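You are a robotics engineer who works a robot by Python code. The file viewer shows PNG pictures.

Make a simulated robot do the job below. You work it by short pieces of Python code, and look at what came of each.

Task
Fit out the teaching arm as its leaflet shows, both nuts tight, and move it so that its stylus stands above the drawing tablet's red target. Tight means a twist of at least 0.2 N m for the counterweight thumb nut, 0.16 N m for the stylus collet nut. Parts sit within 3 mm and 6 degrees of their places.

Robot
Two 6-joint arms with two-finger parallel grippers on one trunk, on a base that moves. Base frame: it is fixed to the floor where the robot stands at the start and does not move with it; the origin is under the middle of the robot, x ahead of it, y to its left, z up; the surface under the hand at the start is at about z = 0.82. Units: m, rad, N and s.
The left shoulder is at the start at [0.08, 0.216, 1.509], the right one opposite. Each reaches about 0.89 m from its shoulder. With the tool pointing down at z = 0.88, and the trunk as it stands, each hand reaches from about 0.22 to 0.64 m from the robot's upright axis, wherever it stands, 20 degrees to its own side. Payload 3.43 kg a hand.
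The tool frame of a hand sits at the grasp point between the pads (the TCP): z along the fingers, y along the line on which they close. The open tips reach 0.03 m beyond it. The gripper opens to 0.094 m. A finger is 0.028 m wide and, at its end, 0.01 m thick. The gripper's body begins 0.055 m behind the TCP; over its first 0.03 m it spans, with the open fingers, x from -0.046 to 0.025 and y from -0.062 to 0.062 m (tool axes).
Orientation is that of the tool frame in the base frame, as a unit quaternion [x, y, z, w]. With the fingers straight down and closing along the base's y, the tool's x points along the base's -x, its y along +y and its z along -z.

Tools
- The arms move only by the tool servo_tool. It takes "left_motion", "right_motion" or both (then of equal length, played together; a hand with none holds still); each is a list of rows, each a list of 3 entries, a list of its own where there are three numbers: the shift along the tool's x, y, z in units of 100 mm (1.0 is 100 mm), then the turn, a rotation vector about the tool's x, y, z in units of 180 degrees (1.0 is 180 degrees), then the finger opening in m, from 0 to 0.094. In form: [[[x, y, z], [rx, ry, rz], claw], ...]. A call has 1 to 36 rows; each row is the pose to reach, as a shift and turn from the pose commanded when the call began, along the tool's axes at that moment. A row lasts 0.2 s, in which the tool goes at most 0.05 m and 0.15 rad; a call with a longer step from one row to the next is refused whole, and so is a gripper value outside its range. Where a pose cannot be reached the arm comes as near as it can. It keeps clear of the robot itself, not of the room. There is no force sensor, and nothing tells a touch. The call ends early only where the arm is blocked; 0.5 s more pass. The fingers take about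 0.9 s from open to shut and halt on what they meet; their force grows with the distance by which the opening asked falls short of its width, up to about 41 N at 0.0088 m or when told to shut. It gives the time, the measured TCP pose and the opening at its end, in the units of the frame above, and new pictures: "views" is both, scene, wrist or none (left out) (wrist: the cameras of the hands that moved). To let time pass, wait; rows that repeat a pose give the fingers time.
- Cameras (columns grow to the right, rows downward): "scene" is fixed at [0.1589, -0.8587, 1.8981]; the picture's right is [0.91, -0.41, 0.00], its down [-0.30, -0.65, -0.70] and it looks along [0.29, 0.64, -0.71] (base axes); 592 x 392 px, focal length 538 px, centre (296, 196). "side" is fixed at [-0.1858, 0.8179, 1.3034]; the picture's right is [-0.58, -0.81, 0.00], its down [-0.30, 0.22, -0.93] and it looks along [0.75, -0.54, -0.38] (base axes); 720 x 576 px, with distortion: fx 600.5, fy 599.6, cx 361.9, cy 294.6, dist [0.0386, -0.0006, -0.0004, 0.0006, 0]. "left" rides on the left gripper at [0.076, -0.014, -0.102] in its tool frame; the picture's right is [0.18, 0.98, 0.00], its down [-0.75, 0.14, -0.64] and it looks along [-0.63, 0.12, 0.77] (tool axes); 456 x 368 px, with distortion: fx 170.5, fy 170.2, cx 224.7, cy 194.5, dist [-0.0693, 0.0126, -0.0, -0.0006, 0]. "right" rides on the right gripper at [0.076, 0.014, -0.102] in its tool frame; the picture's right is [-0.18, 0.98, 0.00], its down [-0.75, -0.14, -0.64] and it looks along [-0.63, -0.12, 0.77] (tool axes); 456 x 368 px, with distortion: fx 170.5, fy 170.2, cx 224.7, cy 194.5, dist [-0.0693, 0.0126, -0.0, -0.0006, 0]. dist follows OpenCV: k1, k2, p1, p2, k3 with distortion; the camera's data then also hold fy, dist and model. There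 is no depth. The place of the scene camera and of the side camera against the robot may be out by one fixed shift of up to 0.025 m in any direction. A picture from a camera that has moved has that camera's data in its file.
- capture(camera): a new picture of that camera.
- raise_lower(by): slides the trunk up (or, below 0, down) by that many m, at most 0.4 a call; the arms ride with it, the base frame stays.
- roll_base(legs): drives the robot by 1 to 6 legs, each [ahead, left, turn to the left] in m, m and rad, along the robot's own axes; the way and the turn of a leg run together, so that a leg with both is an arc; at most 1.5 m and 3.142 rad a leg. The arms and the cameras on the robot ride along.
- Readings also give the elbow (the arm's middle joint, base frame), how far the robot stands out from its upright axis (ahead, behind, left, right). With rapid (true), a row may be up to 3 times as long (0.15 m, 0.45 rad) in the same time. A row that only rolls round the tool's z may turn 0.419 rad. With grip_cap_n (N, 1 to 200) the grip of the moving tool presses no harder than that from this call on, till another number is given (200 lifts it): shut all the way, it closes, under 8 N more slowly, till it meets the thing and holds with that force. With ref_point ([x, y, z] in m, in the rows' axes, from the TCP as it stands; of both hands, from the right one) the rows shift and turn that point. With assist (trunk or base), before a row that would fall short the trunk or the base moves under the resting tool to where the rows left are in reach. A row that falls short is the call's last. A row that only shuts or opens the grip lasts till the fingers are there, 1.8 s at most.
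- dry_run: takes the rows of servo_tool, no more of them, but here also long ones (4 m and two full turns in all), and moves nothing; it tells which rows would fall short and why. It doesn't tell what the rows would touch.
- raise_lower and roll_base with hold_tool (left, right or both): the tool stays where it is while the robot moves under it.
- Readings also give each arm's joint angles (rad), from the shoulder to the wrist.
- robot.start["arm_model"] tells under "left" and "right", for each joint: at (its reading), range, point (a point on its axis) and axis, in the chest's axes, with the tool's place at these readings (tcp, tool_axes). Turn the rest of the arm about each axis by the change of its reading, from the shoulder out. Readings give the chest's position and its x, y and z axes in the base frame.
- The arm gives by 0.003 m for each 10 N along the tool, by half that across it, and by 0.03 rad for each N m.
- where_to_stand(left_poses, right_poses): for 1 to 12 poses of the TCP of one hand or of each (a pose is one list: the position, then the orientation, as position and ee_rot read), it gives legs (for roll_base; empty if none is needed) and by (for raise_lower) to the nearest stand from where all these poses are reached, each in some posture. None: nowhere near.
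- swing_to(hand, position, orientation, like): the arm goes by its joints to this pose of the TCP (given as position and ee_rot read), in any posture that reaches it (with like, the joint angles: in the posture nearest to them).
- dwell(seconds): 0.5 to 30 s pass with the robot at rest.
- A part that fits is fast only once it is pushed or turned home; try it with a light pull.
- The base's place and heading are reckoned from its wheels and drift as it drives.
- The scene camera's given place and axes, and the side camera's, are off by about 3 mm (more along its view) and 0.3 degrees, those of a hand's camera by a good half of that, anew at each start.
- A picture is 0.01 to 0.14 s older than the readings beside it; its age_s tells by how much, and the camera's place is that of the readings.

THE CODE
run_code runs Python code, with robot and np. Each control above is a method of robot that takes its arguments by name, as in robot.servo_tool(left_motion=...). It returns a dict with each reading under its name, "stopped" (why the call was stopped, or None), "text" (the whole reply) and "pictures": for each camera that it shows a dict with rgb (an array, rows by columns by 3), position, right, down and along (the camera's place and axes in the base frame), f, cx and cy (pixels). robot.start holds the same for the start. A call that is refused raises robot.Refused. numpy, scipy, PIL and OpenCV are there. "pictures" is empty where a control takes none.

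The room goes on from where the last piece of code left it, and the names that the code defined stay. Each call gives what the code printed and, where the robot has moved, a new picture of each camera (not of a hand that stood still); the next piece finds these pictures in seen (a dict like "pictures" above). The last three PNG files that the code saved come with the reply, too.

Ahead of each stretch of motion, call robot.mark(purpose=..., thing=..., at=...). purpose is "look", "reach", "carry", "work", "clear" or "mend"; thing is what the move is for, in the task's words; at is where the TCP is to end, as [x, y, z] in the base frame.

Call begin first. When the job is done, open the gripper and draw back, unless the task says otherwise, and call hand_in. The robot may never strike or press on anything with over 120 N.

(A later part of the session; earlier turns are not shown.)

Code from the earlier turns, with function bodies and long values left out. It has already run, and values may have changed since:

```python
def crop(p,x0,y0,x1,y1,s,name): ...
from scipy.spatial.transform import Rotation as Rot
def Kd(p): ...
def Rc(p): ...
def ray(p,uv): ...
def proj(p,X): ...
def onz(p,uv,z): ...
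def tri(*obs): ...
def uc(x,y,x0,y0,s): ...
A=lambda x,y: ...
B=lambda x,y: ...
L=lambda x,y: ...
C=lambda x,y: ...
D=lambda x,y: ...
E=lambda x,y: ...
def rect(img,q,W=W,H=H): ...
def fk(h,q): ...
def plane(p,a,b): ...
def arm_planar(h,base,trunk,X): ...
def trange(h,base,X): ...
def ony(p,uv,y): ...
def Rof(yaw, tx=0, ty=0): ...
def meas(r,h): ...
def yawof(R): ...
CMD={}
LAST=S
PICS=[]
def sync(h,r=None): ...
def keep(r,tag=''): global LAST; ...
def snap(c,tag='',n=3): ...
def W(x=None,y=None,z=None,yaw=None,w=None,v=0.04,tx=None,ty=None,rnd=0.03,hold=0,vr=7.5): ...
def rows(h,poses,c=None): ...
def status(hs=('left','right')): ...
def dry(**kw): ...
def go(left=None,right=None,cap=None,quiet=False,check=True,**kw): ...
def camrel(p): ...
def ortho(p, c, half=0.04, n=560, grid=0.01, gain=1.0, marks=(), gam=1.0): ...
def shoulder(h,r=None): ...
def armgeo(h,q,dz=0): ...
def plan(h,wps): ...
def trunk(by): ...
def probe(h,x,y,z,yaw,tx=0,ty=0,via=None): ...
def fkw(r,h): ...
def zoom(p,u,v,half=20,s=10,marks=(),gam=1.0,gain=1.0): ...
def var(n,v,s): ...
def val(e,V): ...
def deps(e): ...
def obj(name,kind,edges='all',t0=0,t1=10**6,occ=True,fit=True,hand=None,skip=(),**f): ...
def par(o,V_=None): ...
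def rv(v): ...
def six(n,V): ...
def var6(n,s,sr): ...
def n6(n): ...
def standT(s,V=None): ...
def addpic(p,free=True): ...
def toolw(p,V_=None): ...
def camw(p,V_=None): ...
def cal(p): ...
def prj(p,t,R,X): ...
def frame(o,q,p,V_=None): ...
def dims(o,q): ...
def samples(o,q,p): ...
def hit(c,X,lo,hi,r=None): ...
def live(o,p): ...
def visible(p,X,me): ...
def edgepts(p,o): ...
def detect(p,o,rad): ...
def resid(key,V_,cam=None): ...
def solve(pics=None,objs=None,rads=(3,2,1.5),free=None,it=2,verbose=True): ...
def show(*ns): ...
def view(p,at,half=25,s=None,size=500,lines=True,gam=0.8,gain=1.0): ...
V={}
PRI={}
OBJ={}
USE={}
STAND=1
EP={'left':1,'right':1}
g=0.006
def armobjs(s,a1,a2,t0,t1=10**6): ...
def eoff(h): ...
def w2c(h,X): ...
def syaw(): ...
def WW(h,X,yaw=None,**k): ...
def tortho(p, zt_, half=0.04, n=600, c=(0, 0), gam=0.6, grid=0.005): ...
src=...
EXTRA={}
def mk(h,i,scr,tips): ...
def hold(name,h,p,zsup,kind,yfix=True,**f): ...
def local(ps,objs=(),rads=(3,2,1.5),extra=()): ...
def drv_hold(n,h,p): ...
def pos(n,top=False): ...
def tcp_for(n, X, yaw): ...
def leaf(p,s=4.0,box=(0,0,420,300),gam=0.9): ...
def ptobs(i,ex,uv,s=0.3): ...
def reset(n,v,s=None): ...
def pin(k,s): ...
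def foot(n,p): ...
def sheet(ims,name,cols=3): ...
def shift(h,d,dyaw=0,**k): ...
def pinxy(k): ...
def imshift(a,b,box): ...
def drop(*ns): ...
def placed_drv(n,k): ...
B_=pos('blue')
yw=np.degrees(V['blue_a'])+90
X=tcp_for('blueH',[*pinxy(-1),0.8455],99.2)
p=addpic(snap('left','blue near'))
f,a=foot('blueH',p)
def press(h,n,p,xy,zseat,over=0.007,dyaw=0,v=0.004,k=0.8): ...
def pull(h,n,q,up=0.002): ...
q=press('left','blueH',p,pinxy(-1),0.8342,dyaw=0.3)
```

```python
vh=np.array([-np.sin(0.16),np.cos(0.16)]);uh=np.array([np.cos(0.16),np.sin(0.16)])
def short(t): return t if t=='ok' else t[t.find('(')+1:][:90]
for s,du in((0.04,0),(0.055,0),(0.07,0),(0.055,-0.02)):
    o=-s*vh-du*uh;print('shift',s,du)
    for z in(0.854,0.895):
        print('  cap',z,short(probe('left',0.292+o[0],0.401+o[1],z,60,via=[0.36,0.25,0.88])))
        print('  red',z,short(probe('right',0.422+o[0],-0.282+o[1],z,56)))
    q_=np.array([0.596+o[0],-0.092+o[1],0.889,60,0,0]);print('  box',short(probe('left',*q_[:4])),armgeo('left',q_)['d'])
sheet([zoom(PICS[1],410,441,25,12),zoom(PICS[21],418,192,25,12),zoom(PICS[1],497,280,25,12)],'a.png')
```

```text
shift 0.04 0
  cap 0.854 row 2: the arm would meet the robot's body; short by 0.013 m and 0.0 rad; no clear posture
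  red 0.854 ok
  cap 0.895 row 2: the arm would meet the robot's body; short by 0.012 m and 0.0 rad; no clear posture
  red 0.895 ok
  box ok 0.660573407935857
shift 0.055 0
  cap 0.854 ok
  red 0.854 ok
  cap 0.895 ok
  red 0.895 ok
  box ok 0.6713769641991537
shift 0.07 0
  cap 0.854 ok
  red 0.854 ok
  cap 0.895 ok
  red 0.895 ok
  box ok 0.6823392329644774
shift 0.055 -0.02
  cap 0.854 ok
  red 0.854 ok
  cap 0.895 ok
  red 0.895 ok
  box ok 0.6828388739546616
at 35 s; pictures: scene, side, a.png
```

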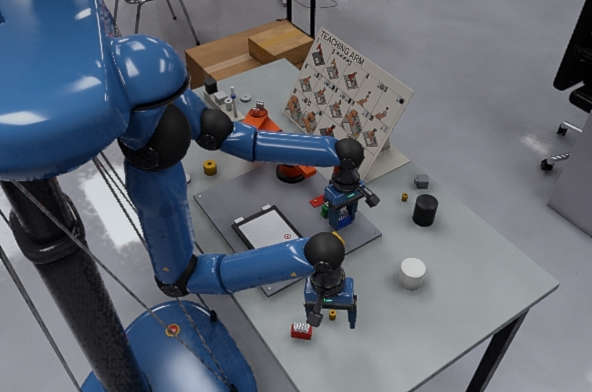

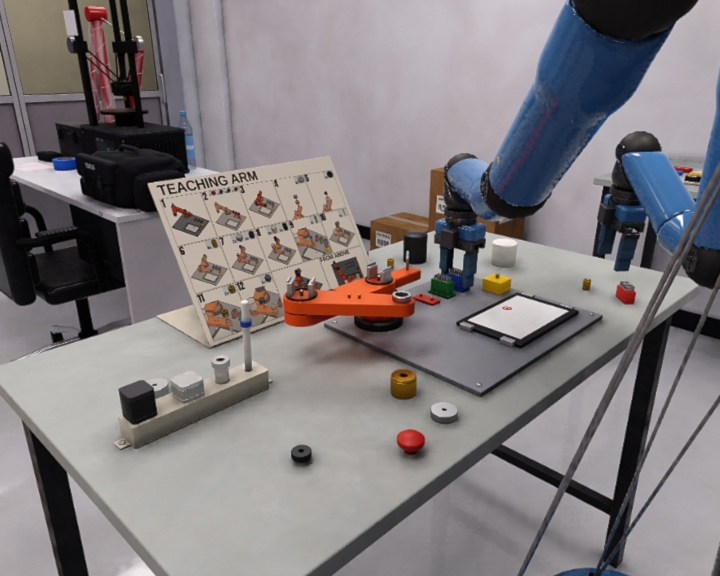

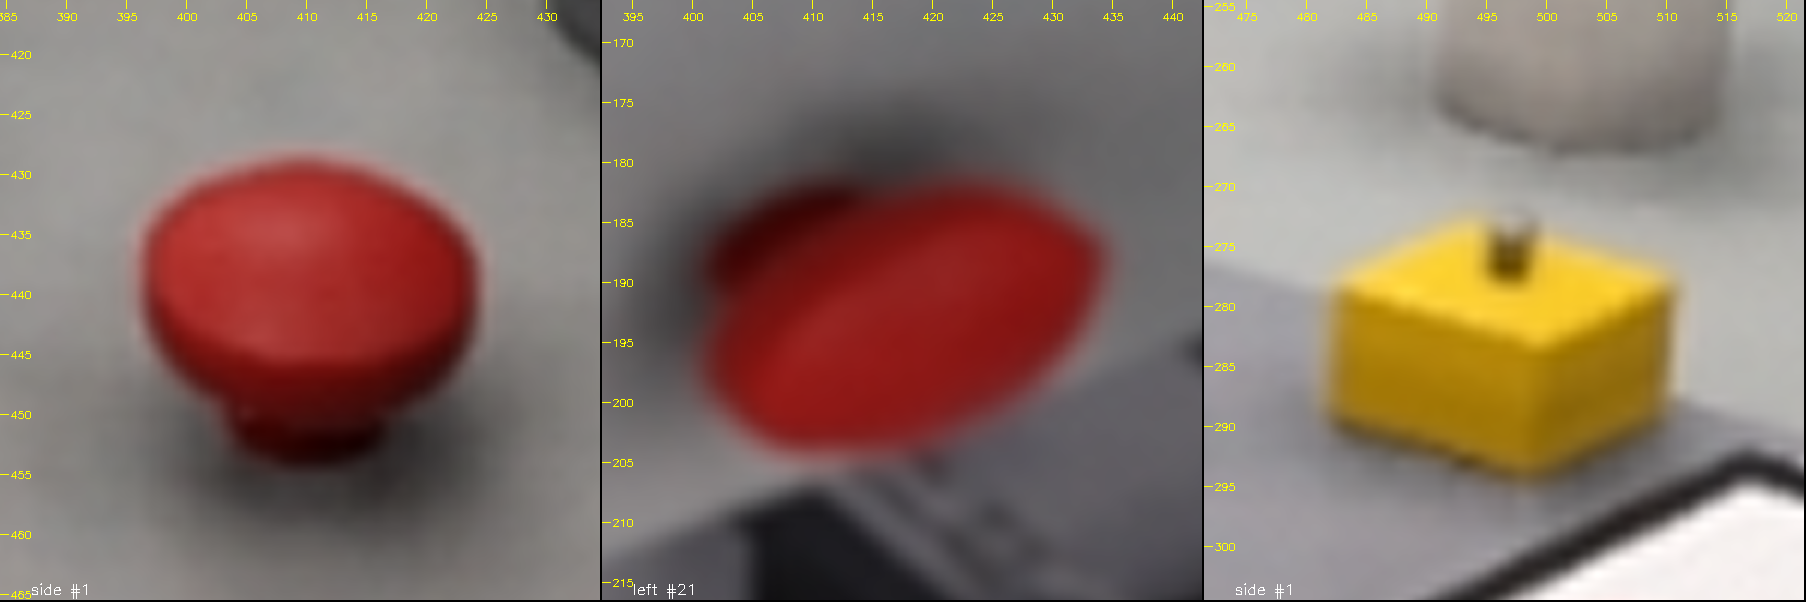

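```python
src=src.replace("def dims(o,q): return np.array([q['r'],q['r'],q['h']]) if o['kind']=='cyl'","def dims(o,q): return np.array([q['r'],q['r'],q['h']]) if o['kind'] in('cyl','ell')")
src=src.replace("    if o['kind']=='cyl':\n        n=int","""    if o['kind']=='ell':
        cu=c/D;m=cu/(cu@cu);rr=np.sqrt(1-m@m);e1=np.cross(cu,[0.3,1,0.01]);e1/=np.linalg.norm(e1);e2=np.cross(cu,e1);e2/=np.linalg.norm(e2)
        for a in np.arange(48)*2*np.pi/48:U.append(m+rr*(np.cos(a)*e1+np.sin(a)*e2));T.append(-np.sin(a)*e1+np.cos(a)*e2);Id.append(0)
    elif o['kind']=='cyl':
        n=int""")
src=src.replace("np.array([-D[0],-D[1],0]),D,D[0] if o['kind']=='cyl' else None)","np.array([-D[0],-D[1],-0.5*D[2] if o['kind']=='ell' else 0]),D,D[0] if o['kind']!='box' else None)")
exec(src);open('fitlib.py','w').write(src)
obj('cap','ell',x=(0.292,g),y=(0.401,g),z0=(0.838,0.003),r=(0.018,0.002),h=(0.008,0.002))
solve(objs=['cap'],rads=(4,3,2,1.5),free=lambda n:n.startswith('cap_'));show('cap')
drop('blueH','blueHs');placed_drv('blue',-1)
robot.mark(purpose='clear',thing='blue driver module',at=[0.6535,-0.033,0.92])
go(left=[W(w=0.062,z=CMD['left'][2]-0.002)],quiet=True)
robot.mark(purpose='reach',thing='stop button cap and red driver module',at=[0.292,0.401,0.854])
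go(left=[W(z=0.922,v=0.025,rnd=0.015),W(0.52,0.05,0.92,80,rnd=0.06),W(0.355,0.21,0.905,55)])
def roll(legs):
    global STAND
    a=LAST['robot x, y, heading'];r=robot.roll_base(legs=legs);keep(r);b=r['robot x, y, heading'];print(a,'->',b,r['stopped'])
    old=STAND;STAND+=1;var6('S%d'%STAND,0.01,0.01)
    for k in 'zab':PRI['S%d%s'%(STAND,k)]=(0,0.0002)
    for k in 'xyc':reset('S%d%s'%(STAND,k),V['S%d%s'%(old,k)])
    dth=b[2]-a[2];R=Rot.from_euler('z',dth).as_matrix()
    for h in CMD:
        e=eoff(h);c=CMD[h];c[:3]=R@(c[:3]+e-[a[0],a[1],0])+[b[0],b[1],0];c[3]+=np.degrees(dth);c[4:6]=R[:2,:2]@c[4:6];EP[h]+=1
    status()
roll([[0,0.062,0]])
C_=pos('cap');Rd=pos('red');yr=np.degrees(V['red_a'])+90
go(left=[WW('left',[C_[0],C_[1],0.892],45,w=0.058,v=0.03)],right=[WW('right',[Rd[0],Rd[1],0.892],yr,w=0.062,v=0.02)])
pl=addpic(snap('left','cap hover'));pr=addpic(snap('right','red hover'))
solve(pics=[pl['id'],pr['id']],rads=(6,4,3,2),free=lambda n:n.startswith(('S2','p%d'%pl['id'],'p%d'%pr['id'],'Eleft2','Eright2')));show('S2');print(eoff('left'),eoff('right'))
sheet([view(pl,(228,150),half=150,s=3),view(pr,(228,150),half=150,s=3)],'a.png')
```

```text
fit: 8 blocks, median |r| 0.20 px
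cap x=291.1(0.0) y=400.5(0.0) z0=835.8(0.1) r=18.0(0.0) h=9.9(0.2) views [9, 11, 0, 1, 13, 14, 21, 23]
left at [0.3549 0.2104 0.9054] yaw,tilt [54.67 -0.84 -2.11] err mm/deg [-0.1   0.4   0.4  -0.33 -0.17  0.03] w 0.0624 q [-0.468, -0.384, 0.0, 2.388, 0.002, -1.963, 1.265]
t 38.4 trunk [-0.69, 0.15] chest [0.1089, 0.0481, 1.3607] stopped None
[0.1093, 0.0478, 0.161] -> [0.098, 0.1109, 0.162] None
left at [0.3454 0.2726 0.9058] yaw,tilt [54.92 -0.84 -2.11] err mm/deg [ 1.5  -0.84 -0.02 -0.13 -0.16  0.03] w 0.0624 q [-0.468, -0.382, 0.0, 2.386, 0.002, -1.965, 1.265]
right at [ 0.4672 -0.2492  0.9116] yaw,tilt [56.93 -3.46 -5.4 ] err mm/deg [ 2.88 -0.65  0.57 -0.13 -0.14 -0.11] w 0.075 q [0.724, -0.154, 0.0, 2.218, 0.0, -1.953, -1.559]
t 40.0 trunk [-0.692, 0.148] chest [0.0979, 0.1114, 1.3609] stopped None
left at [0.2926 0.4007 0.89  ] yaw,tilt [45.18  0.    0.  ] err mm/deg [ 1.53  0.16 -2.    0.18  0.    0.  ] w 0.0581 q [0.237, -0.532, 0.0, 2.429, -0.002, -1.897, 0.387]
right at [ 0.424  -0.2837  0.8928] yaw,tilt [55.79 -1.65 -1.78] err mm/deg [ 2.52 -0.85  0.8   0.05 -0.12 -0.13] w 0.0621 q [0.908, -0.171, 0.0, 2.175, 0.0, -1.962, -1.721]
t 41.7 trunk [-0.692, 0.148] chest [0.0999, 0.1103, 1.3601] stopped None
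fit: 6 blocks, median |r| 0.28 px
S2 [ 0.26 -1.75  0.01] [ 0.   -0.    0.04] sd [0.5 0.5 0.2]
[ 0.0018 -0.0006 -0.0005] [ 0.0017 -0.001  -0.0005]
at 42 s; pictures: scene, right, left, side, a.png
```

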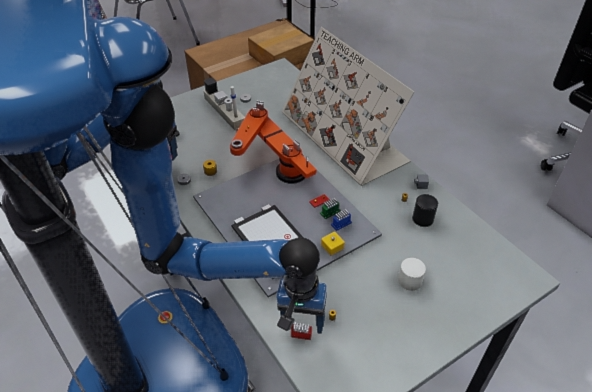

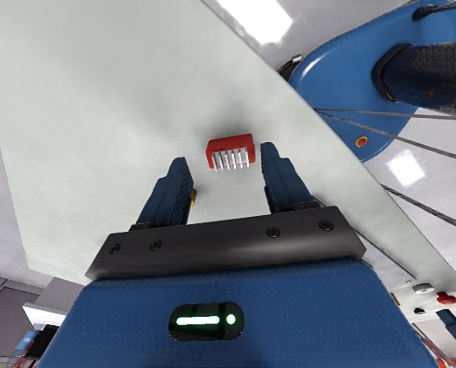

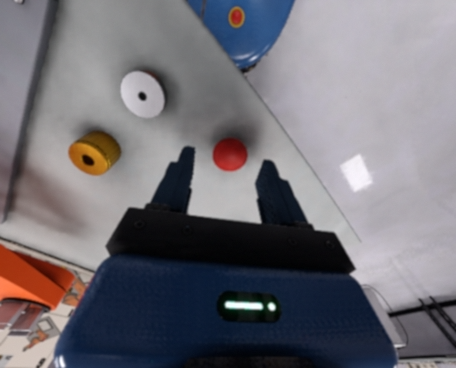

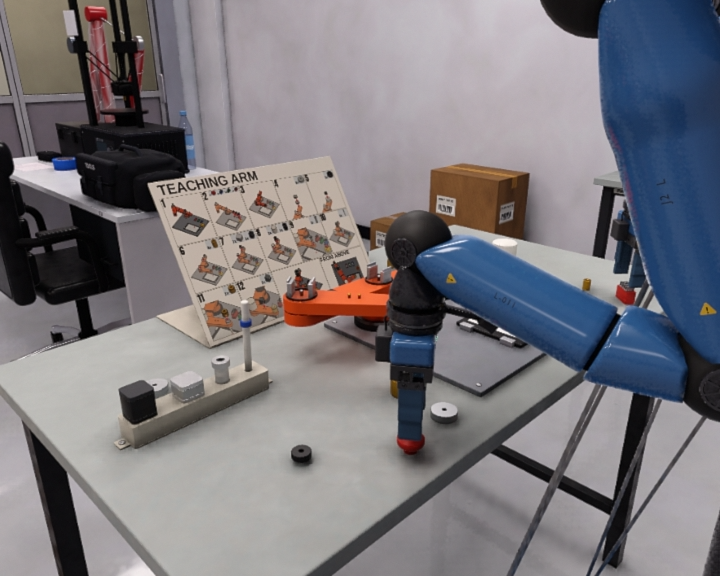

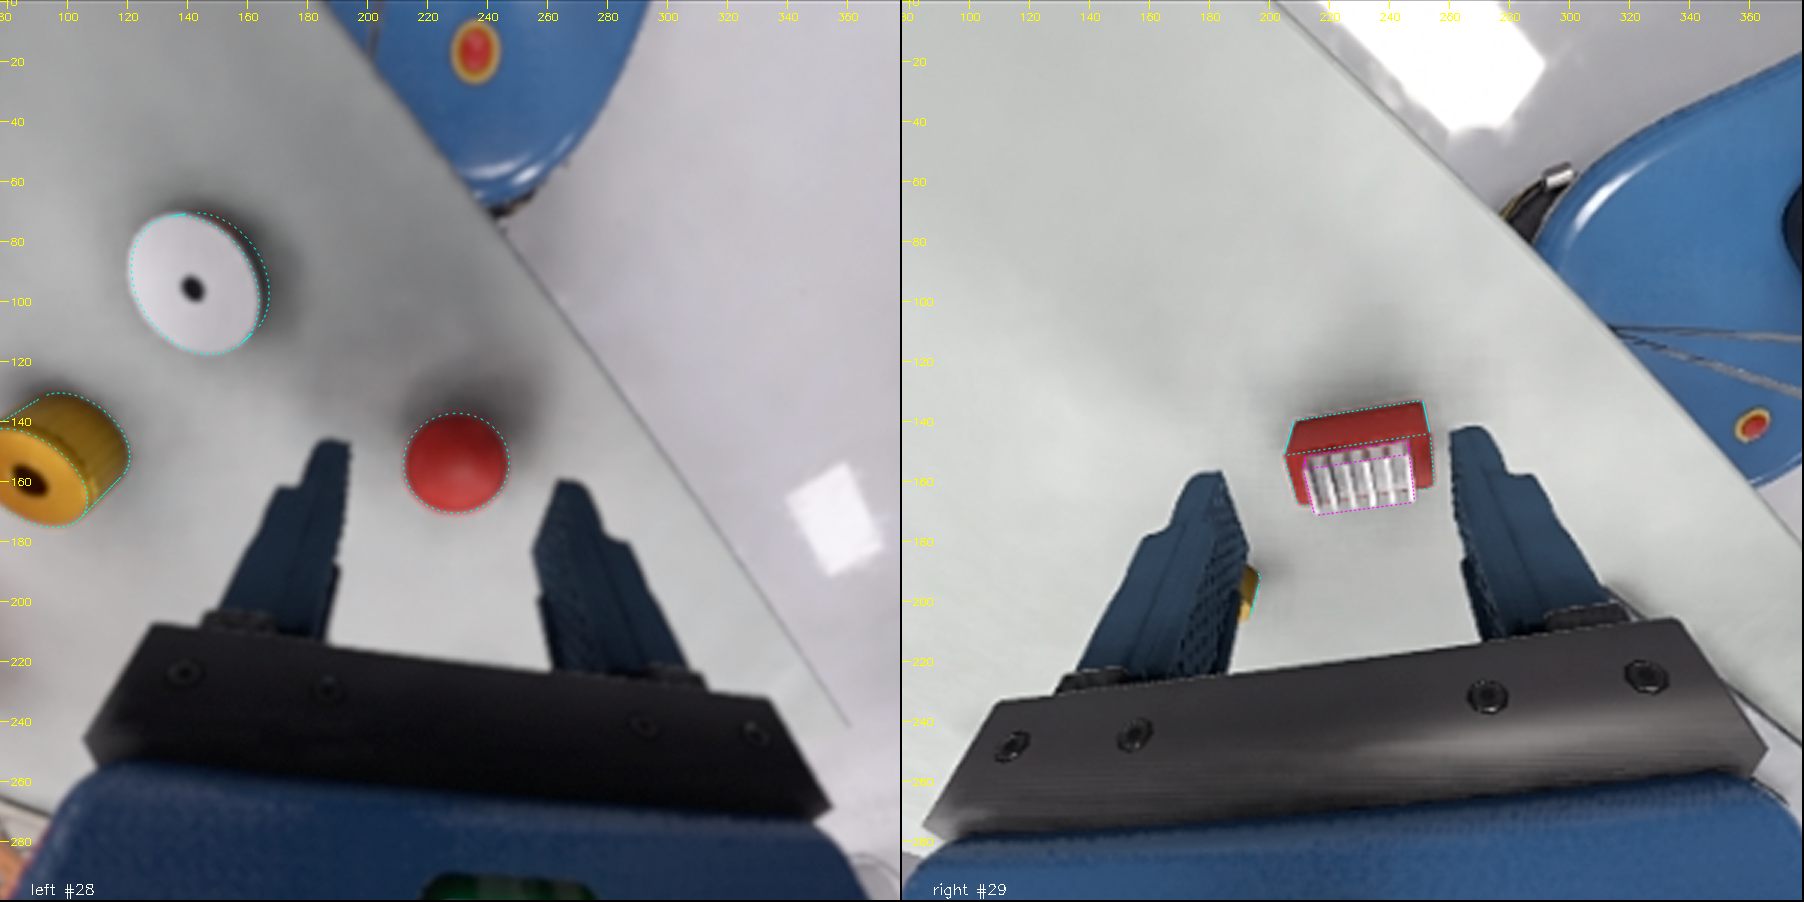

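```python
var('Ls',0.079,0.004);var('studh',0.036,0.004);var('studr',0.0025,0.0005)
def studobj(s,t0): obj('stud'+s,'cyl',edges='s',t0=t0,x='sx-Ls*cos(a1%s)'%s,y='sy-Ls*sin(a1%s)'%s,z0='z1',h='studh',r='studr')
studobj('',0)
st_=('sx-Ls*cos(a1)','sy-Ls*sin(a1)')
ptobs(1,st_+('z1+studh',),np.array([407.0,250.6]),0.5);ptobs(1,st_+('z1',),np.array([406.7,269.3]),0.5);ptobs(0,st_+('z1',),np.array(A(1135,712)),0.6)
solve(rads=(2.5,2,1.5));show('Hleft','Hright','S2','zt','stud','cap','red','w1')
C_=pos('cap');Rd=pos('red');yr=np.degrees(V['red_a'])+90
go(left=[WW('left',[C_[0],C_[1],0.854],45,v=0.015)],right=[WW('right',[Rd[0],Rd[1],0.854],yr,v=0.015)],quiet=True)
go(left=[W(w=0)],right=[W(w=0)])
drop('cap','red','redsink')
pl=addpic(snap('left','cap shut'),free=False);pr=addpic(snap('right','red shut'),free=False)
drv_hold('red','right',pr);hold('capH','left',pl,'cap_z0','ell',r='cap_r',h='cap_h',yfix=False)
local([pl,pr],['redH','capH']);show('redH','capH')
sheet([view(pl,'capH',half=45,s=8),view(pr,'redH',half=45,s=8)],'a.png')
```

```text
fit: 212 blocks, median |r| 0.21 px
Hleft [ 1.94 -2.82 -1.33] [-0.13 -0.04  0.05] sd [0.3 0.1 0.7]
Hright [-2.59 -0.05  3.22] [-0.02 -0.03 -0.1 ] sd [0.3 0.2 0.7]
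S2 [ 0.21 -1.77  0.02] [ 0.   -0.    0.04] sd [0.6 0.6 0.2]
zt 819.18(0.70)
stud x=627.7 y=127.5 z0=911.5(1.1) h=37.0(1.3) r=2.6(0.1) views [9, 0, 1]
cap x=291.1(0.3) y=400.6(0.3) z0=836.1(0.7) r=18.0(0.0) h=10.2(0.3) views [11, 0, 1, 13, 14, 21, 23, 28]
red x=421.4(0.3) y=-282.8(0.4) z0=819.2(0.7) h=27.7(0.2) lx=44.6(0.1) ly=18.3(0.1) a=-34.1(0.4) views [3, 10, 12, 0, 1, 29]
w1 x=323.4(0.3) y=312.4(0.3) z0=819.2(0.7) h=11.2(0.2) r=18.5(0.1) views [9, 11, 0, 1, 13, 14, 28]
left at [0.2915 0.4006 0.8533] yaw,tilt [44.67  0.11  0.04] err mm/deg [ 2.22 -2.59 -1.22 -0.29  0.11  0.04] w 0.0345 q [0.255, -0.548, 0.0, 2.32, -0.002, -1.773, 0.363]
right at [ 0.4208 -0.2824  0.8535] yaw,tilt [55.79 -0.3  -0.16] err mm/deg [ 1.64 -2.48 -0.78 -0.03 -0.3  -0.16] w 0.0453 q [0.901, -0.187, 0.0, 2.066, -0.002, -1.874, -1.716]
t 44.1 trunk [-0.692, 0.148] chest [0.0998, 0.11, 1.3601] stopped None
Traceback (most recent call last):
  File "code39", line 13, in <module>
    drv_hold('red','right',pr);hold('capH','left',pl,'cap_z0','ell',r='cap_r',h='cap_h',yfix=False)
                               ~~~~^^^^^^^^^^^^^^^^^^^^^^^^^^^^^^^^^^^^^^^^^^^^^^^^^^^^^^^^^^^^^^^^
TypeError: hold() got multiple values for argument 'h'
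at 44 s; pictures: scene, right, left, side
```

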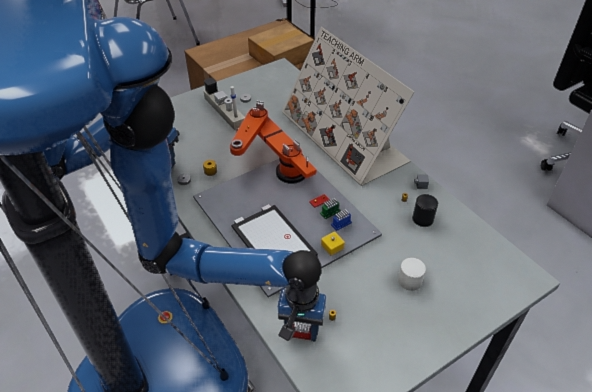

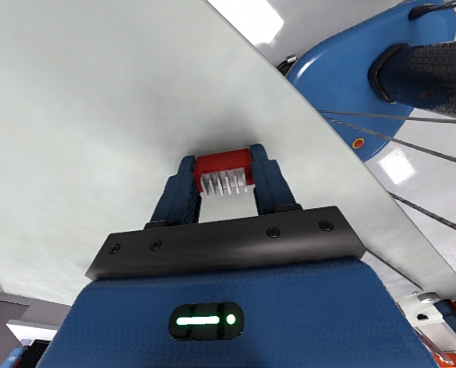

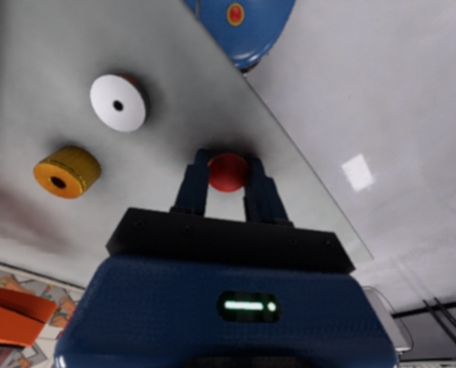

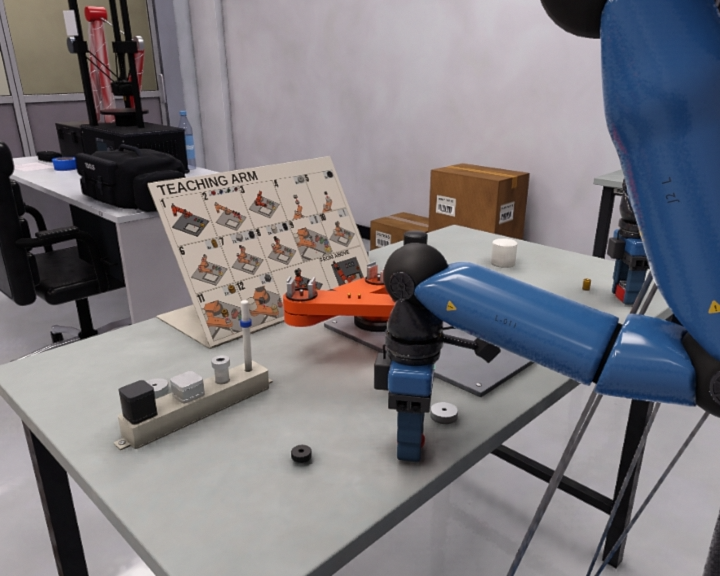

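```python
def hold(name,hand,p,zsup,kind,yfix=True,**f):
    t,R=toolw(p);z=val(zsup,V)-t[2]
    f.setdefault('x',(0,0.004));f.setdefault('y',0. if yfix else (0,0.001))
    obj(name,kind,hand=hand,t0=p['id'],z0=(z,0.005),**f);o=OBJ[name]
    EXTRA[name]=(lambda:(frame(o,par(o),p)[0][2]-val(zsup,V))/0.0002,p['deps']+o['deps']+[d for d in deps(zsup) if d not in o['deps']])
hold('capH','left',pl,'cap_z0','ell',r='cap_r',h='cap_h',yfix=False)
local([pl,pr],['redH','capH']);show('redH','capH')
X=tcp_for('redH',[*pinxy(1),0.8455],99.2)
robot.mark(purpose='carry',thing='red driver module',at=list(X-[0,0,0.012]))
go(right=[W(z=0.915,v=0.025,rnd=0.025),WW('right',[X[0]-0.03,X[1]-0.05,0.925],99.2,rnd=0.03),WW('right',[X[0],X[1],0.92],99.2,v=0.02,rnd=0.012),WW('right',X,99.2,v=0.012)])
p=addpic(snap('right','red near'));local([p],['redH']);f,a=foot('redH',p);print(f,a,(pinxy(1)-f[:2])*1000);show('redH')
sheet([view(pl,'capH',half=45,s=8),view(p,(250,130),half=130,s=4)],'a.png')
```

```text
fit: 4 blocks, median |r| 0.33 px
redH x=-0.3(0.3) y=0.0 z0=-34.5(0.5) h=27.7(0.2) lx=44.6(0.1) ly=18.3(0.1) a=90.0(0.3) views [31]
capH z0=-18.3(0.3) r=18.0(0.0) h=10.2(0.3) x=-0.1(0.3) y=-0.1(0.3) views [30]
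right at [0.64   0.0683 0.8799] yaw,tilt [99.08 -0.05 -0.41] err mm/deg [ 4.4  -1.65 -0.39 -0.07 -0.05 -0.41] w 0.0453 q [-0.194, 0.295, 0.0, 1.583, -0.002, -1.874, -1.377]
t 48.8 trunk [-0.692, 0.148] chest [0.0999, 0.11, 1.3601] stopped None
fit: 10 blocks, median |r| 0.48 px
[0.6403 0.0671 0.8459] -170.731104243905 [-2.6839 -0.1678]
redH x=0.1(0.2) y=0.0 z0=-34.5(0.2) h=27.7(0.2) lx=44.6(0.1) ly=18.3(0.1) a=90.0(0.3) views [31, 32]
at 49 s; pictures: scene, right, side, a.png
```

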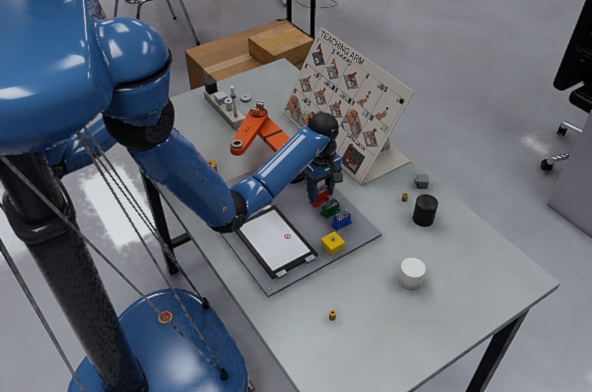

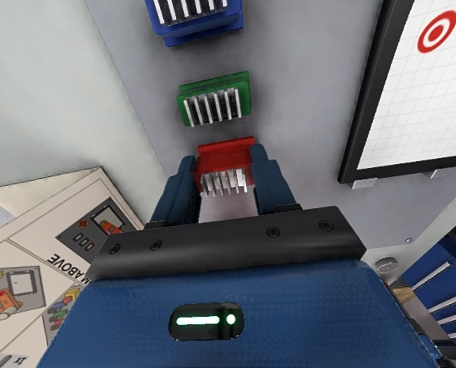

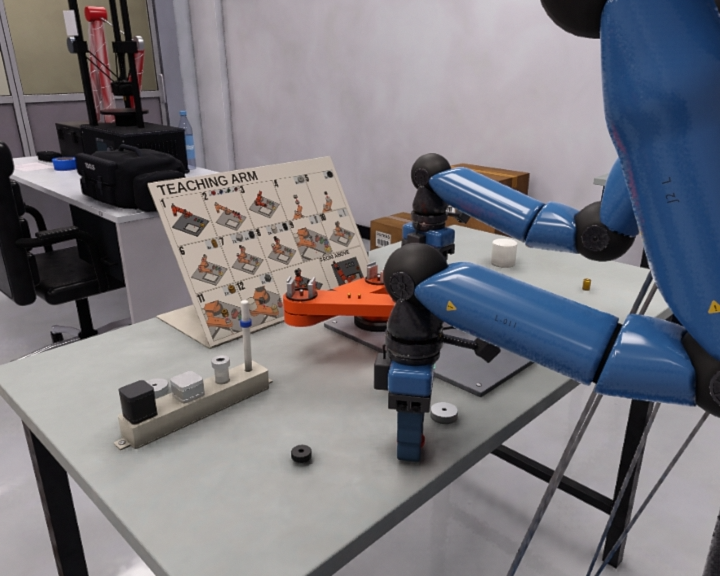

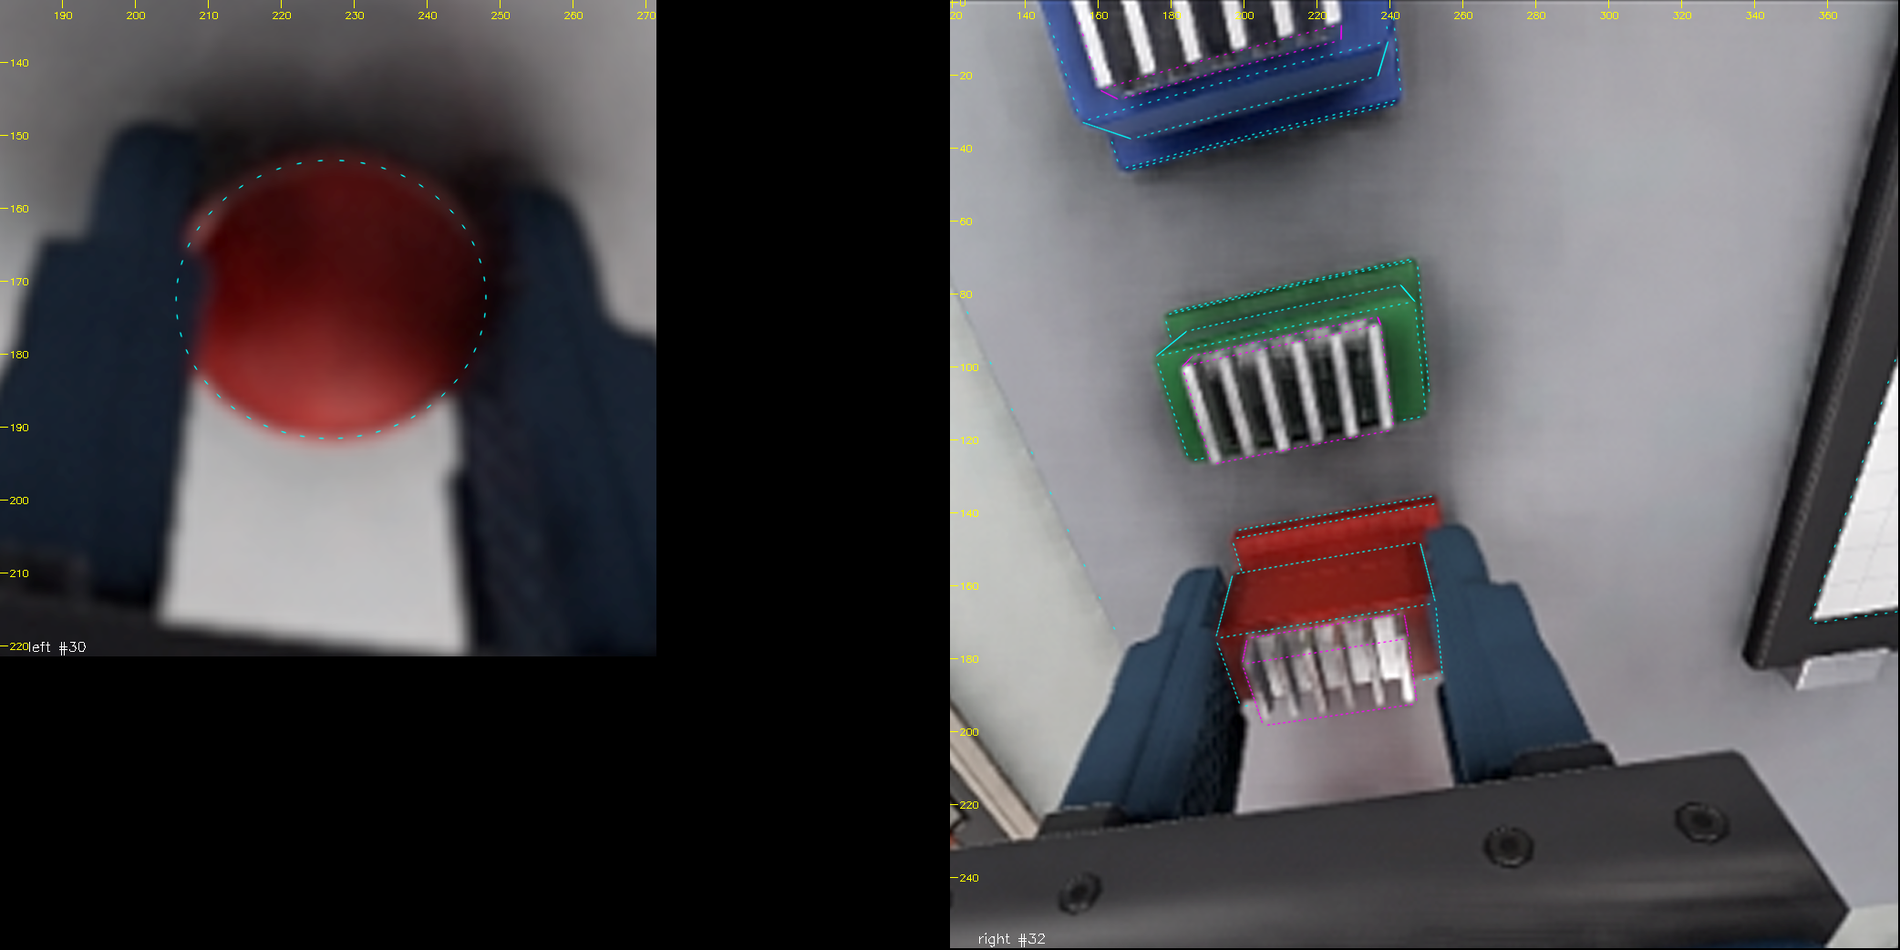

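```python
USE[p['id']]['free']=False
solve(rads=(2,1.5));show('Hright','redH','padz','dgap')
f,a=foot('redH',p);d=pinxy(1)-f[:2];print(f,d)
go(right=[shift('right',[*d,0.8435-f[2]],v=0.004)])
p=addpic(snap('right','red near2'),free=False);local([p]);f,a=foot('redH',p);print(f,a,(pinxy(1)-f[:2])*1000)
```

```text
fit: 225 blocks, median |r| 0.21 px
Hright [-2.54 -0.13  3.24] [-0.04 -0.04 -0.11] sd [0.3 0.1 0.7]
redH x=0.2(0.4) y=0.0 z0=-34.6(0.8) h=28.3(0.2) lx=44.5(0.1) ly=18.8(0.1) a=90.0(0.3) views [31, 32]
padz 833.14(0.69)
dgap 0.32(0.47)
[0.6403 0.0675 0.8455] [-0.0027 -0.0005]
right at [0.6388 0.0682 0.879 ] yaw,tilt [99.08 -0.05 -0.41] err mm/deg [ 5.87 -1.24  0.7  -0.07 -0.05 -0.41] w 0.0453 q [-0.195, 0.286, 0.0, 1.59, -0.002, -1.871, -1.375]
t 49.4 trunk [-0.692, 0.148] chest [0.0998, 0.11, 1.3601] stopped None
fit: 9 blocks, median |r| 0.34 px
[0.6376 0.0672 0.8436] -170.79610448506 [ 0.0703 -0.2139]
at 49 s; pictures: scene, side
```

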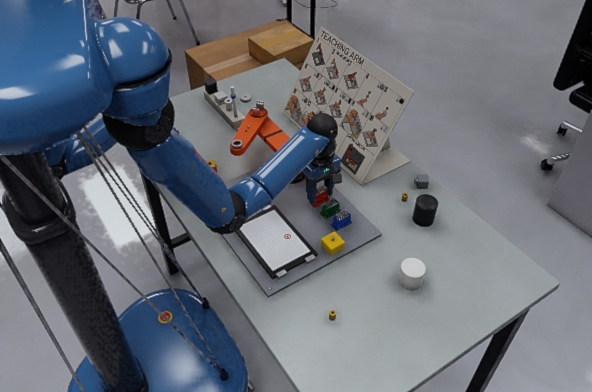

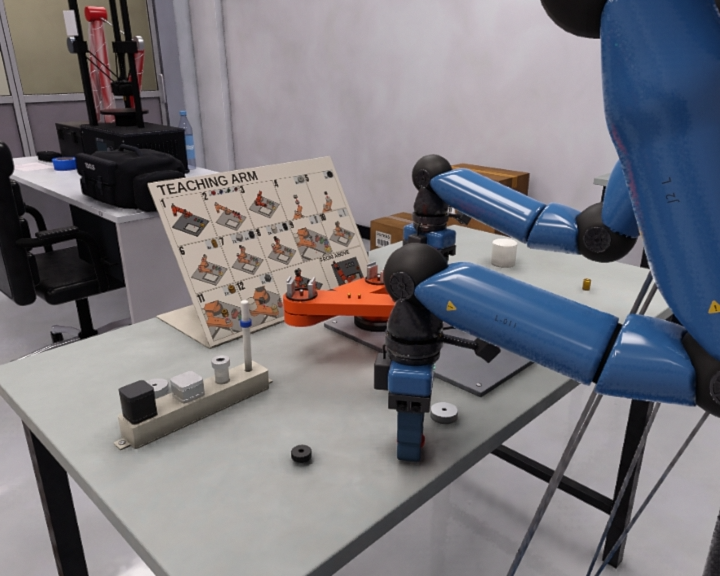

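```python
robot.mark(purpose='work',thing='red driver module onto its pad',at=[0.6375,0.067,0.869])
q=press('right','redH',p,pinxy(1),0.8342)
def pull(h,n,q,up=0.002,pfree=None):
    zc=w2c(h,toolw(q)[0])[2] if pfree is None else pfree['cmd'][2]+toolw(q)[0][2]-toolw(pfree)[0][2]
    go(**{h:[shift(h,[0,0,zc+up-CMD[h][2]],v=0.005)]},quiet=True)
    r=addpic(snap(h,n+' pull'),free=False);local([r]);print('rise under pull mm %.2f'%((foot(n,r)[0][2]-foot(n,q)[0][2])*1000));return r
if abs(foot('redH',q)[0][2]-0.8342)<0.0012:
    r=pull('right','redH',q,pfree=p);print('in hand',imshift(p,r,(202,160,246,188)),'paper',imshift(q,r,(340,10,450,190)))
```

```text
right at [0.6367 0.0673 0.8707] yaw,tilt [99.08 -0.12 -0.5 ] err mm/deg [ 3.72 -1.97  8.8  -0.07 -0.12 -0.5 ] w 0.0453 q [-0.197, 0.283, 0.0, 1.562, -0.005, -1.84, -1.374]
t 50.9 trunk [-0.692, 0.148] chest [0.0975, 0.1091, 1.3605] stopped None
fit: 9 blocks, median |r| 0.40 px
pressed foot [0.6375 0.0669 0.8349] -170.8 off [0.1419 0.0633] above seat 0.7
fit: 9 blocks, median |r| 0.39 px
rise under pull mm 0.02
in hand (array([ 0.06, -0.11]), 0.984) paper (array([-0.12, -0.1 ]), 0.999)
at 52 s; pictures: scene, right, side
```

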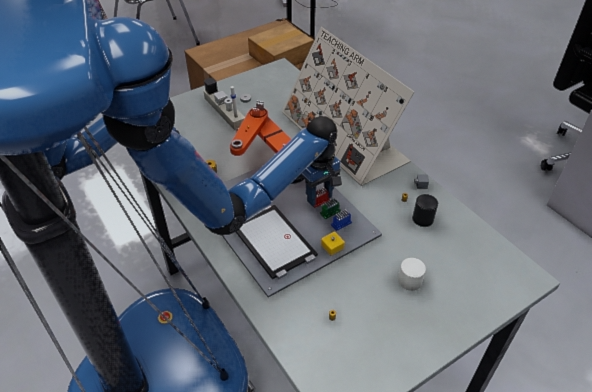

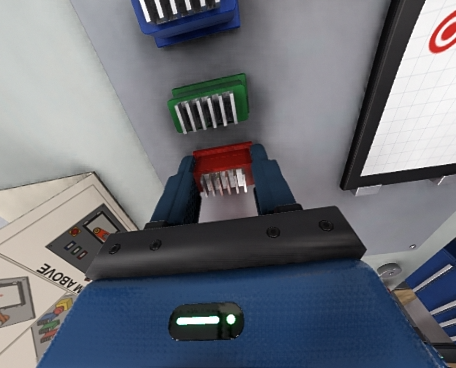

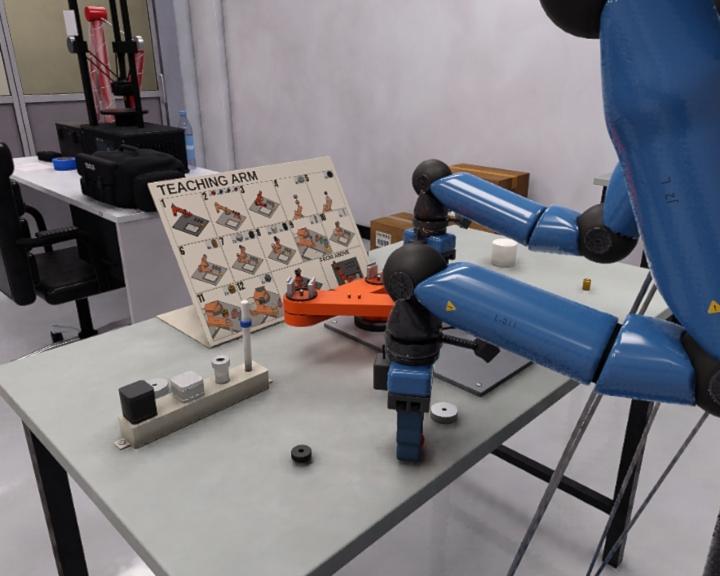

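```python
def resync(h,dp=(0,0,0),dr=(0,0,0)):
    CMD[h][:3]+=dp;CMD[h][3:]+=dr;EP[h]+=1
drop('redH','redHs');placed_drv('red',1)
robot.mark(purpose='clear',thing='red driver module',at=[0.52,-0.33,0.92])
go(right=[W(w=0.062,z=CMD['right'][2]-0.002)],quiet=True)
resync('right',(0.004,-0.0015,0),(0,-0.08,-0.3))
go(right=[W(z=0.92,v=0.02,rnd=0.012),W(0.625,0.0,0.925,90,rnd=0.04),W(0.52,-0.33,0.92,40,w=0.04)])
E_=pos('epin',True);print(E_,pos('ybox',True))
stem=V['cap_z0']-V['zt']
X=tcp_for('capH',[E_[0],E_[1],E_[2]+0.005+stem],45)
robot.mark(purpose='carry',thing='stop button cap',at=list(X-[0,0,0.015]))
go(left=[W(z=0.9,v=0.025,rnd=0.025),W(0.355,0.24,0.905,45,rnd=0.08),WW('left',[X[0],X[1],0.93],45,rnd=0.015),WW('left',X,45,v=0.012)])
p=addpic(snap('left','cap near'));local([p],['capH']);f,a=foot('capH',p);print(f,a,(E_[:2]-f[:2])*1000);show('capH')
print('in hand',imshift(pl,p,(210,160,245,192)))
sheet([view(p,(250,130),half=130,s=4),view(p,'capH',half=45,s=8),zoom(snap('side'),497,265,35,10)],'a.png')
```

```text
right at [ 0.5197 -0.3302  0.9213] yaw,tilt [39.92 -3.93 -4.96] err mm/deg [-0.3  -0.2   1.3  -0.08 -0.08 -0.03] w 0.0405 q [0.826, 0.094, 0.0, 1.983, -0.002, -1.965, -1.361]
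t 55.5 trunk [-0.692, 0.148] chest [0.0995, 0.1099, 1.3606] stopped None
[ 0.5963 -0.0921  0.8647] [ 0.5958 -0.0919  0.8545]
left at [ 0.5928 -0.093   0.906 ] yaw,tilt [44.77 -0.17 -0.19] err mm/deg [-1.51 -3.5   0.45 -0.2  -0.17 -0.19] w 0.0345 q [-0.92, 0.885, 0.0, 0.649, 0.002, -1.532, 1.539]
t 60.2 trunk [-0.692, 0.148] chest [0.0995, 0.1101, 1.3606] stopped None
fit: 11 blocks, median |r| 0.33 px
[ 0.5935 -0.0937  0.8882] 44.663089447614304 [2.7416 1.6488]
capH z0=-18.4(0.2) r=18.0(0.0) h=10.2(0.2) x=-0.1(0.2) y=0.0(0.2) views [30, 36]
in hand (array([-0.5 ,  0.44]), 0.584)
at 60 s; pictures: scene, right, left, side, a.png
```

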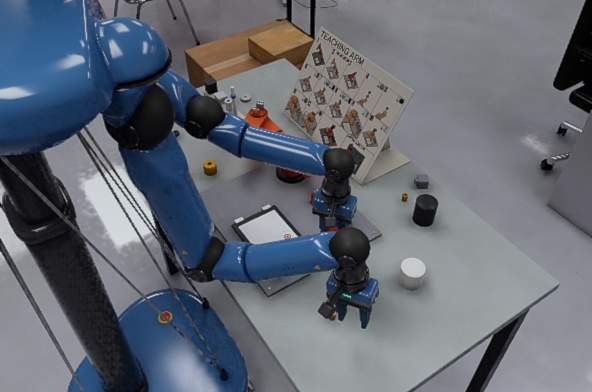

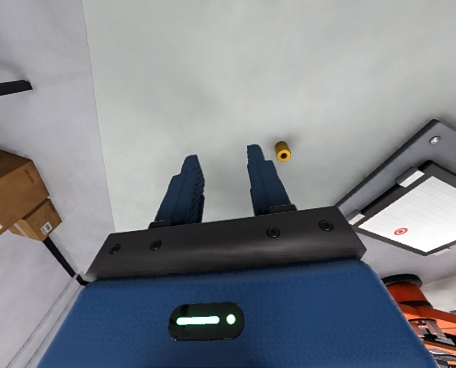

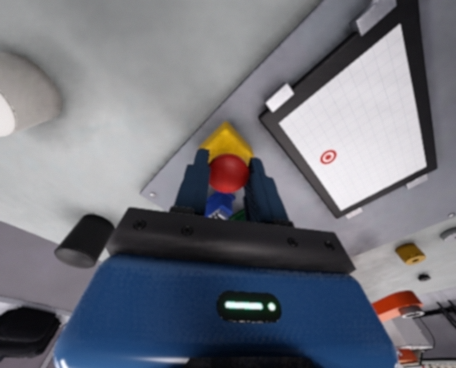

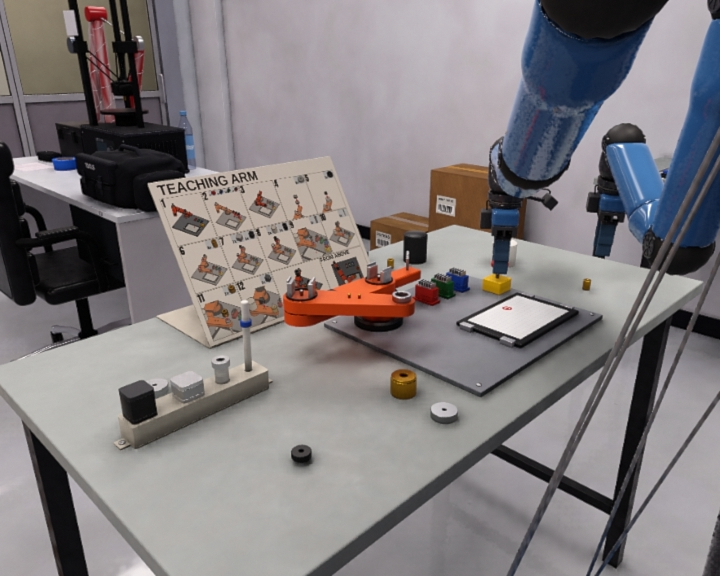

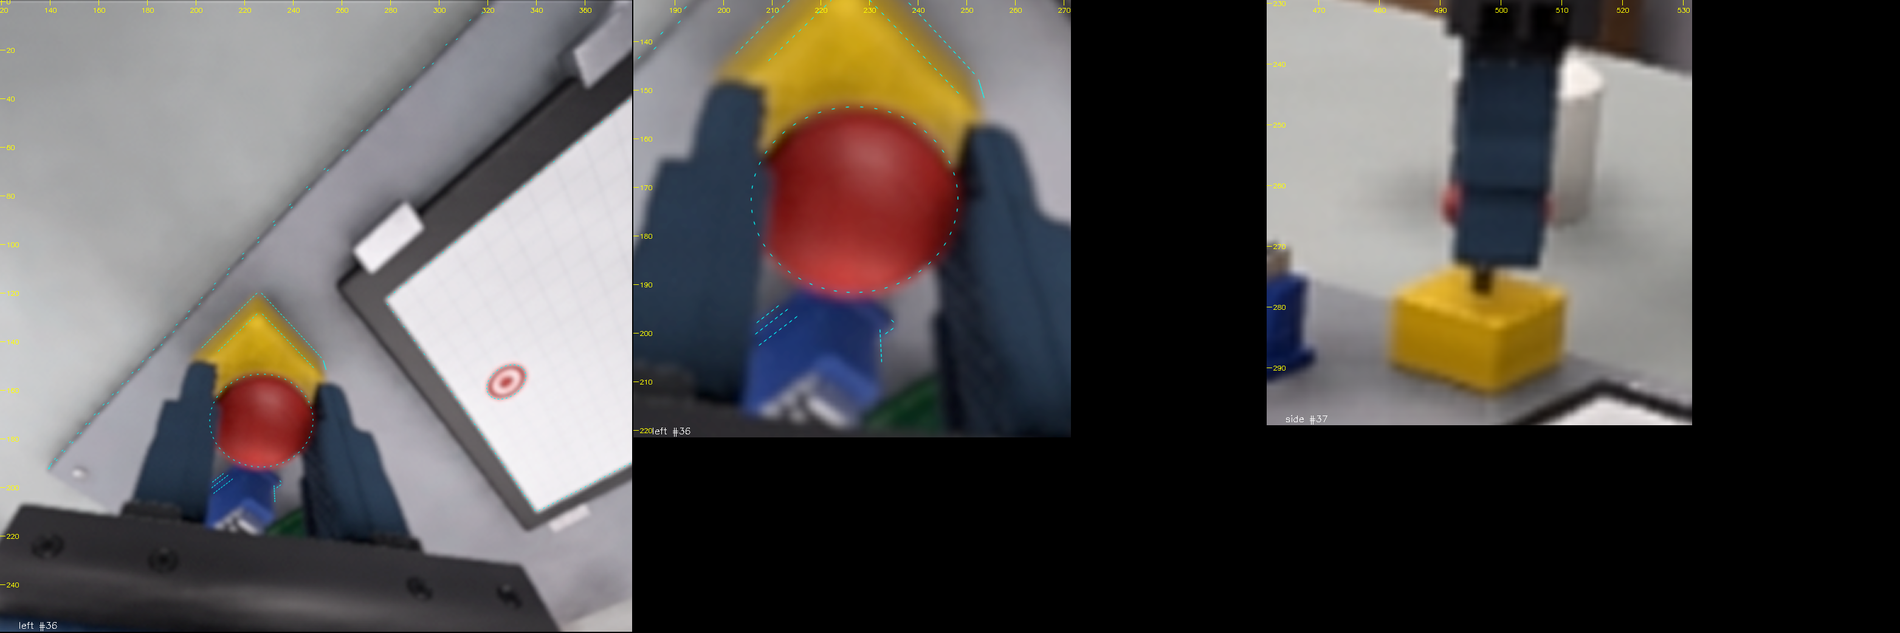

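```python
src=src.replace("w=1/0.0006**2","w=1/0.0012**2");exec(src);open('fitlib.py','w').write(src)
addpic(snap('right','park'))
solve(rads=(2,1.5));E_=pos('epin',True);show('epin','capH')
f,a=foot('capH',p);d=E_[:2]-f[:2];print(f,d)
go(left=[shift('left',[*d,-0.003],v=0.004)])
p=addpic(snap('left','cap near2'));local([p]);f,a=foot('capH',p);print(f,a,(E_[:2]-f[:2])*1000)
if np.linalg.norm(E_[:2]-f[:2])<0.001:
    robot.mark(purpose='work',thing='stop button cap onto its pin',at=[0.596,-0.092,0.89])
    zs=pos('ybox',True)[2]+stem
    q=press('left','capH',p,E_[:2],zs,over=0.006)
    sheet([view(q,'capH',half=45,s=8),zoom(snap('side'),497,265,35,10)],'a.png')
```

```text
fit: 266 blocks, median |r| 0.22 px
epin x=596.4 y=-92.1 z0=854.6 h=10.1(0.2) r=2.8(0.0) views [15, 16, 17, 19, 20, 24, 25, 26]
capH z0=-18.4(0.8) r=18.0(0.0) h=10.3(0.2) x=-0.1(0.4) y=0.1(0.2) views [30, 36]
[ 0.5936 -0.0937  0.8882] [0.0028 0.0016]
left at [ 0.5964 -0.0907  0.9024] yaw,tilt [44.67 -0.04  0.11] err mm/deg [-0.75 -2.78 -0.15 -0.3  -0.04  0.11] w 0.0345 q [-0.915, 0.895, 0.0, 0.618, 0.002, -1.511, 1.534]
t 60.8 trunk [-0.692, 0.148] chest [0.0997, 0.11, 1.3606] stopped None
fit: 10 blocks, median |r| 0.25 px
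[ 0.5962 -0.092   0.8847] 44.65842235580002 [ 0.2301 -0.1152]
left at [ 0.5958 -0.0917  0.8918] yaw,tilt [44.67 -0.21 -0.09] err mm/deg [-1.53 -3.69  8.51 -0.3  -0.21 -0.09] w 0.0345 q [-0.915, 0.939, 0.0, 0.492, 0.003, -1.429, 1.532]
t 62.2 trunk [-0.692, 0.148] chest [0.0963, 0.1112, 1.3611] stopped None
fit: 10 blocks, median |r| 0.27 px
pressed foot [ 0.5964 -0.0929  0.874 ] 44.6 off [0.0491 0.7864] above seat 2.6
at 62 s; pictures: scene, left, side, a.png
```

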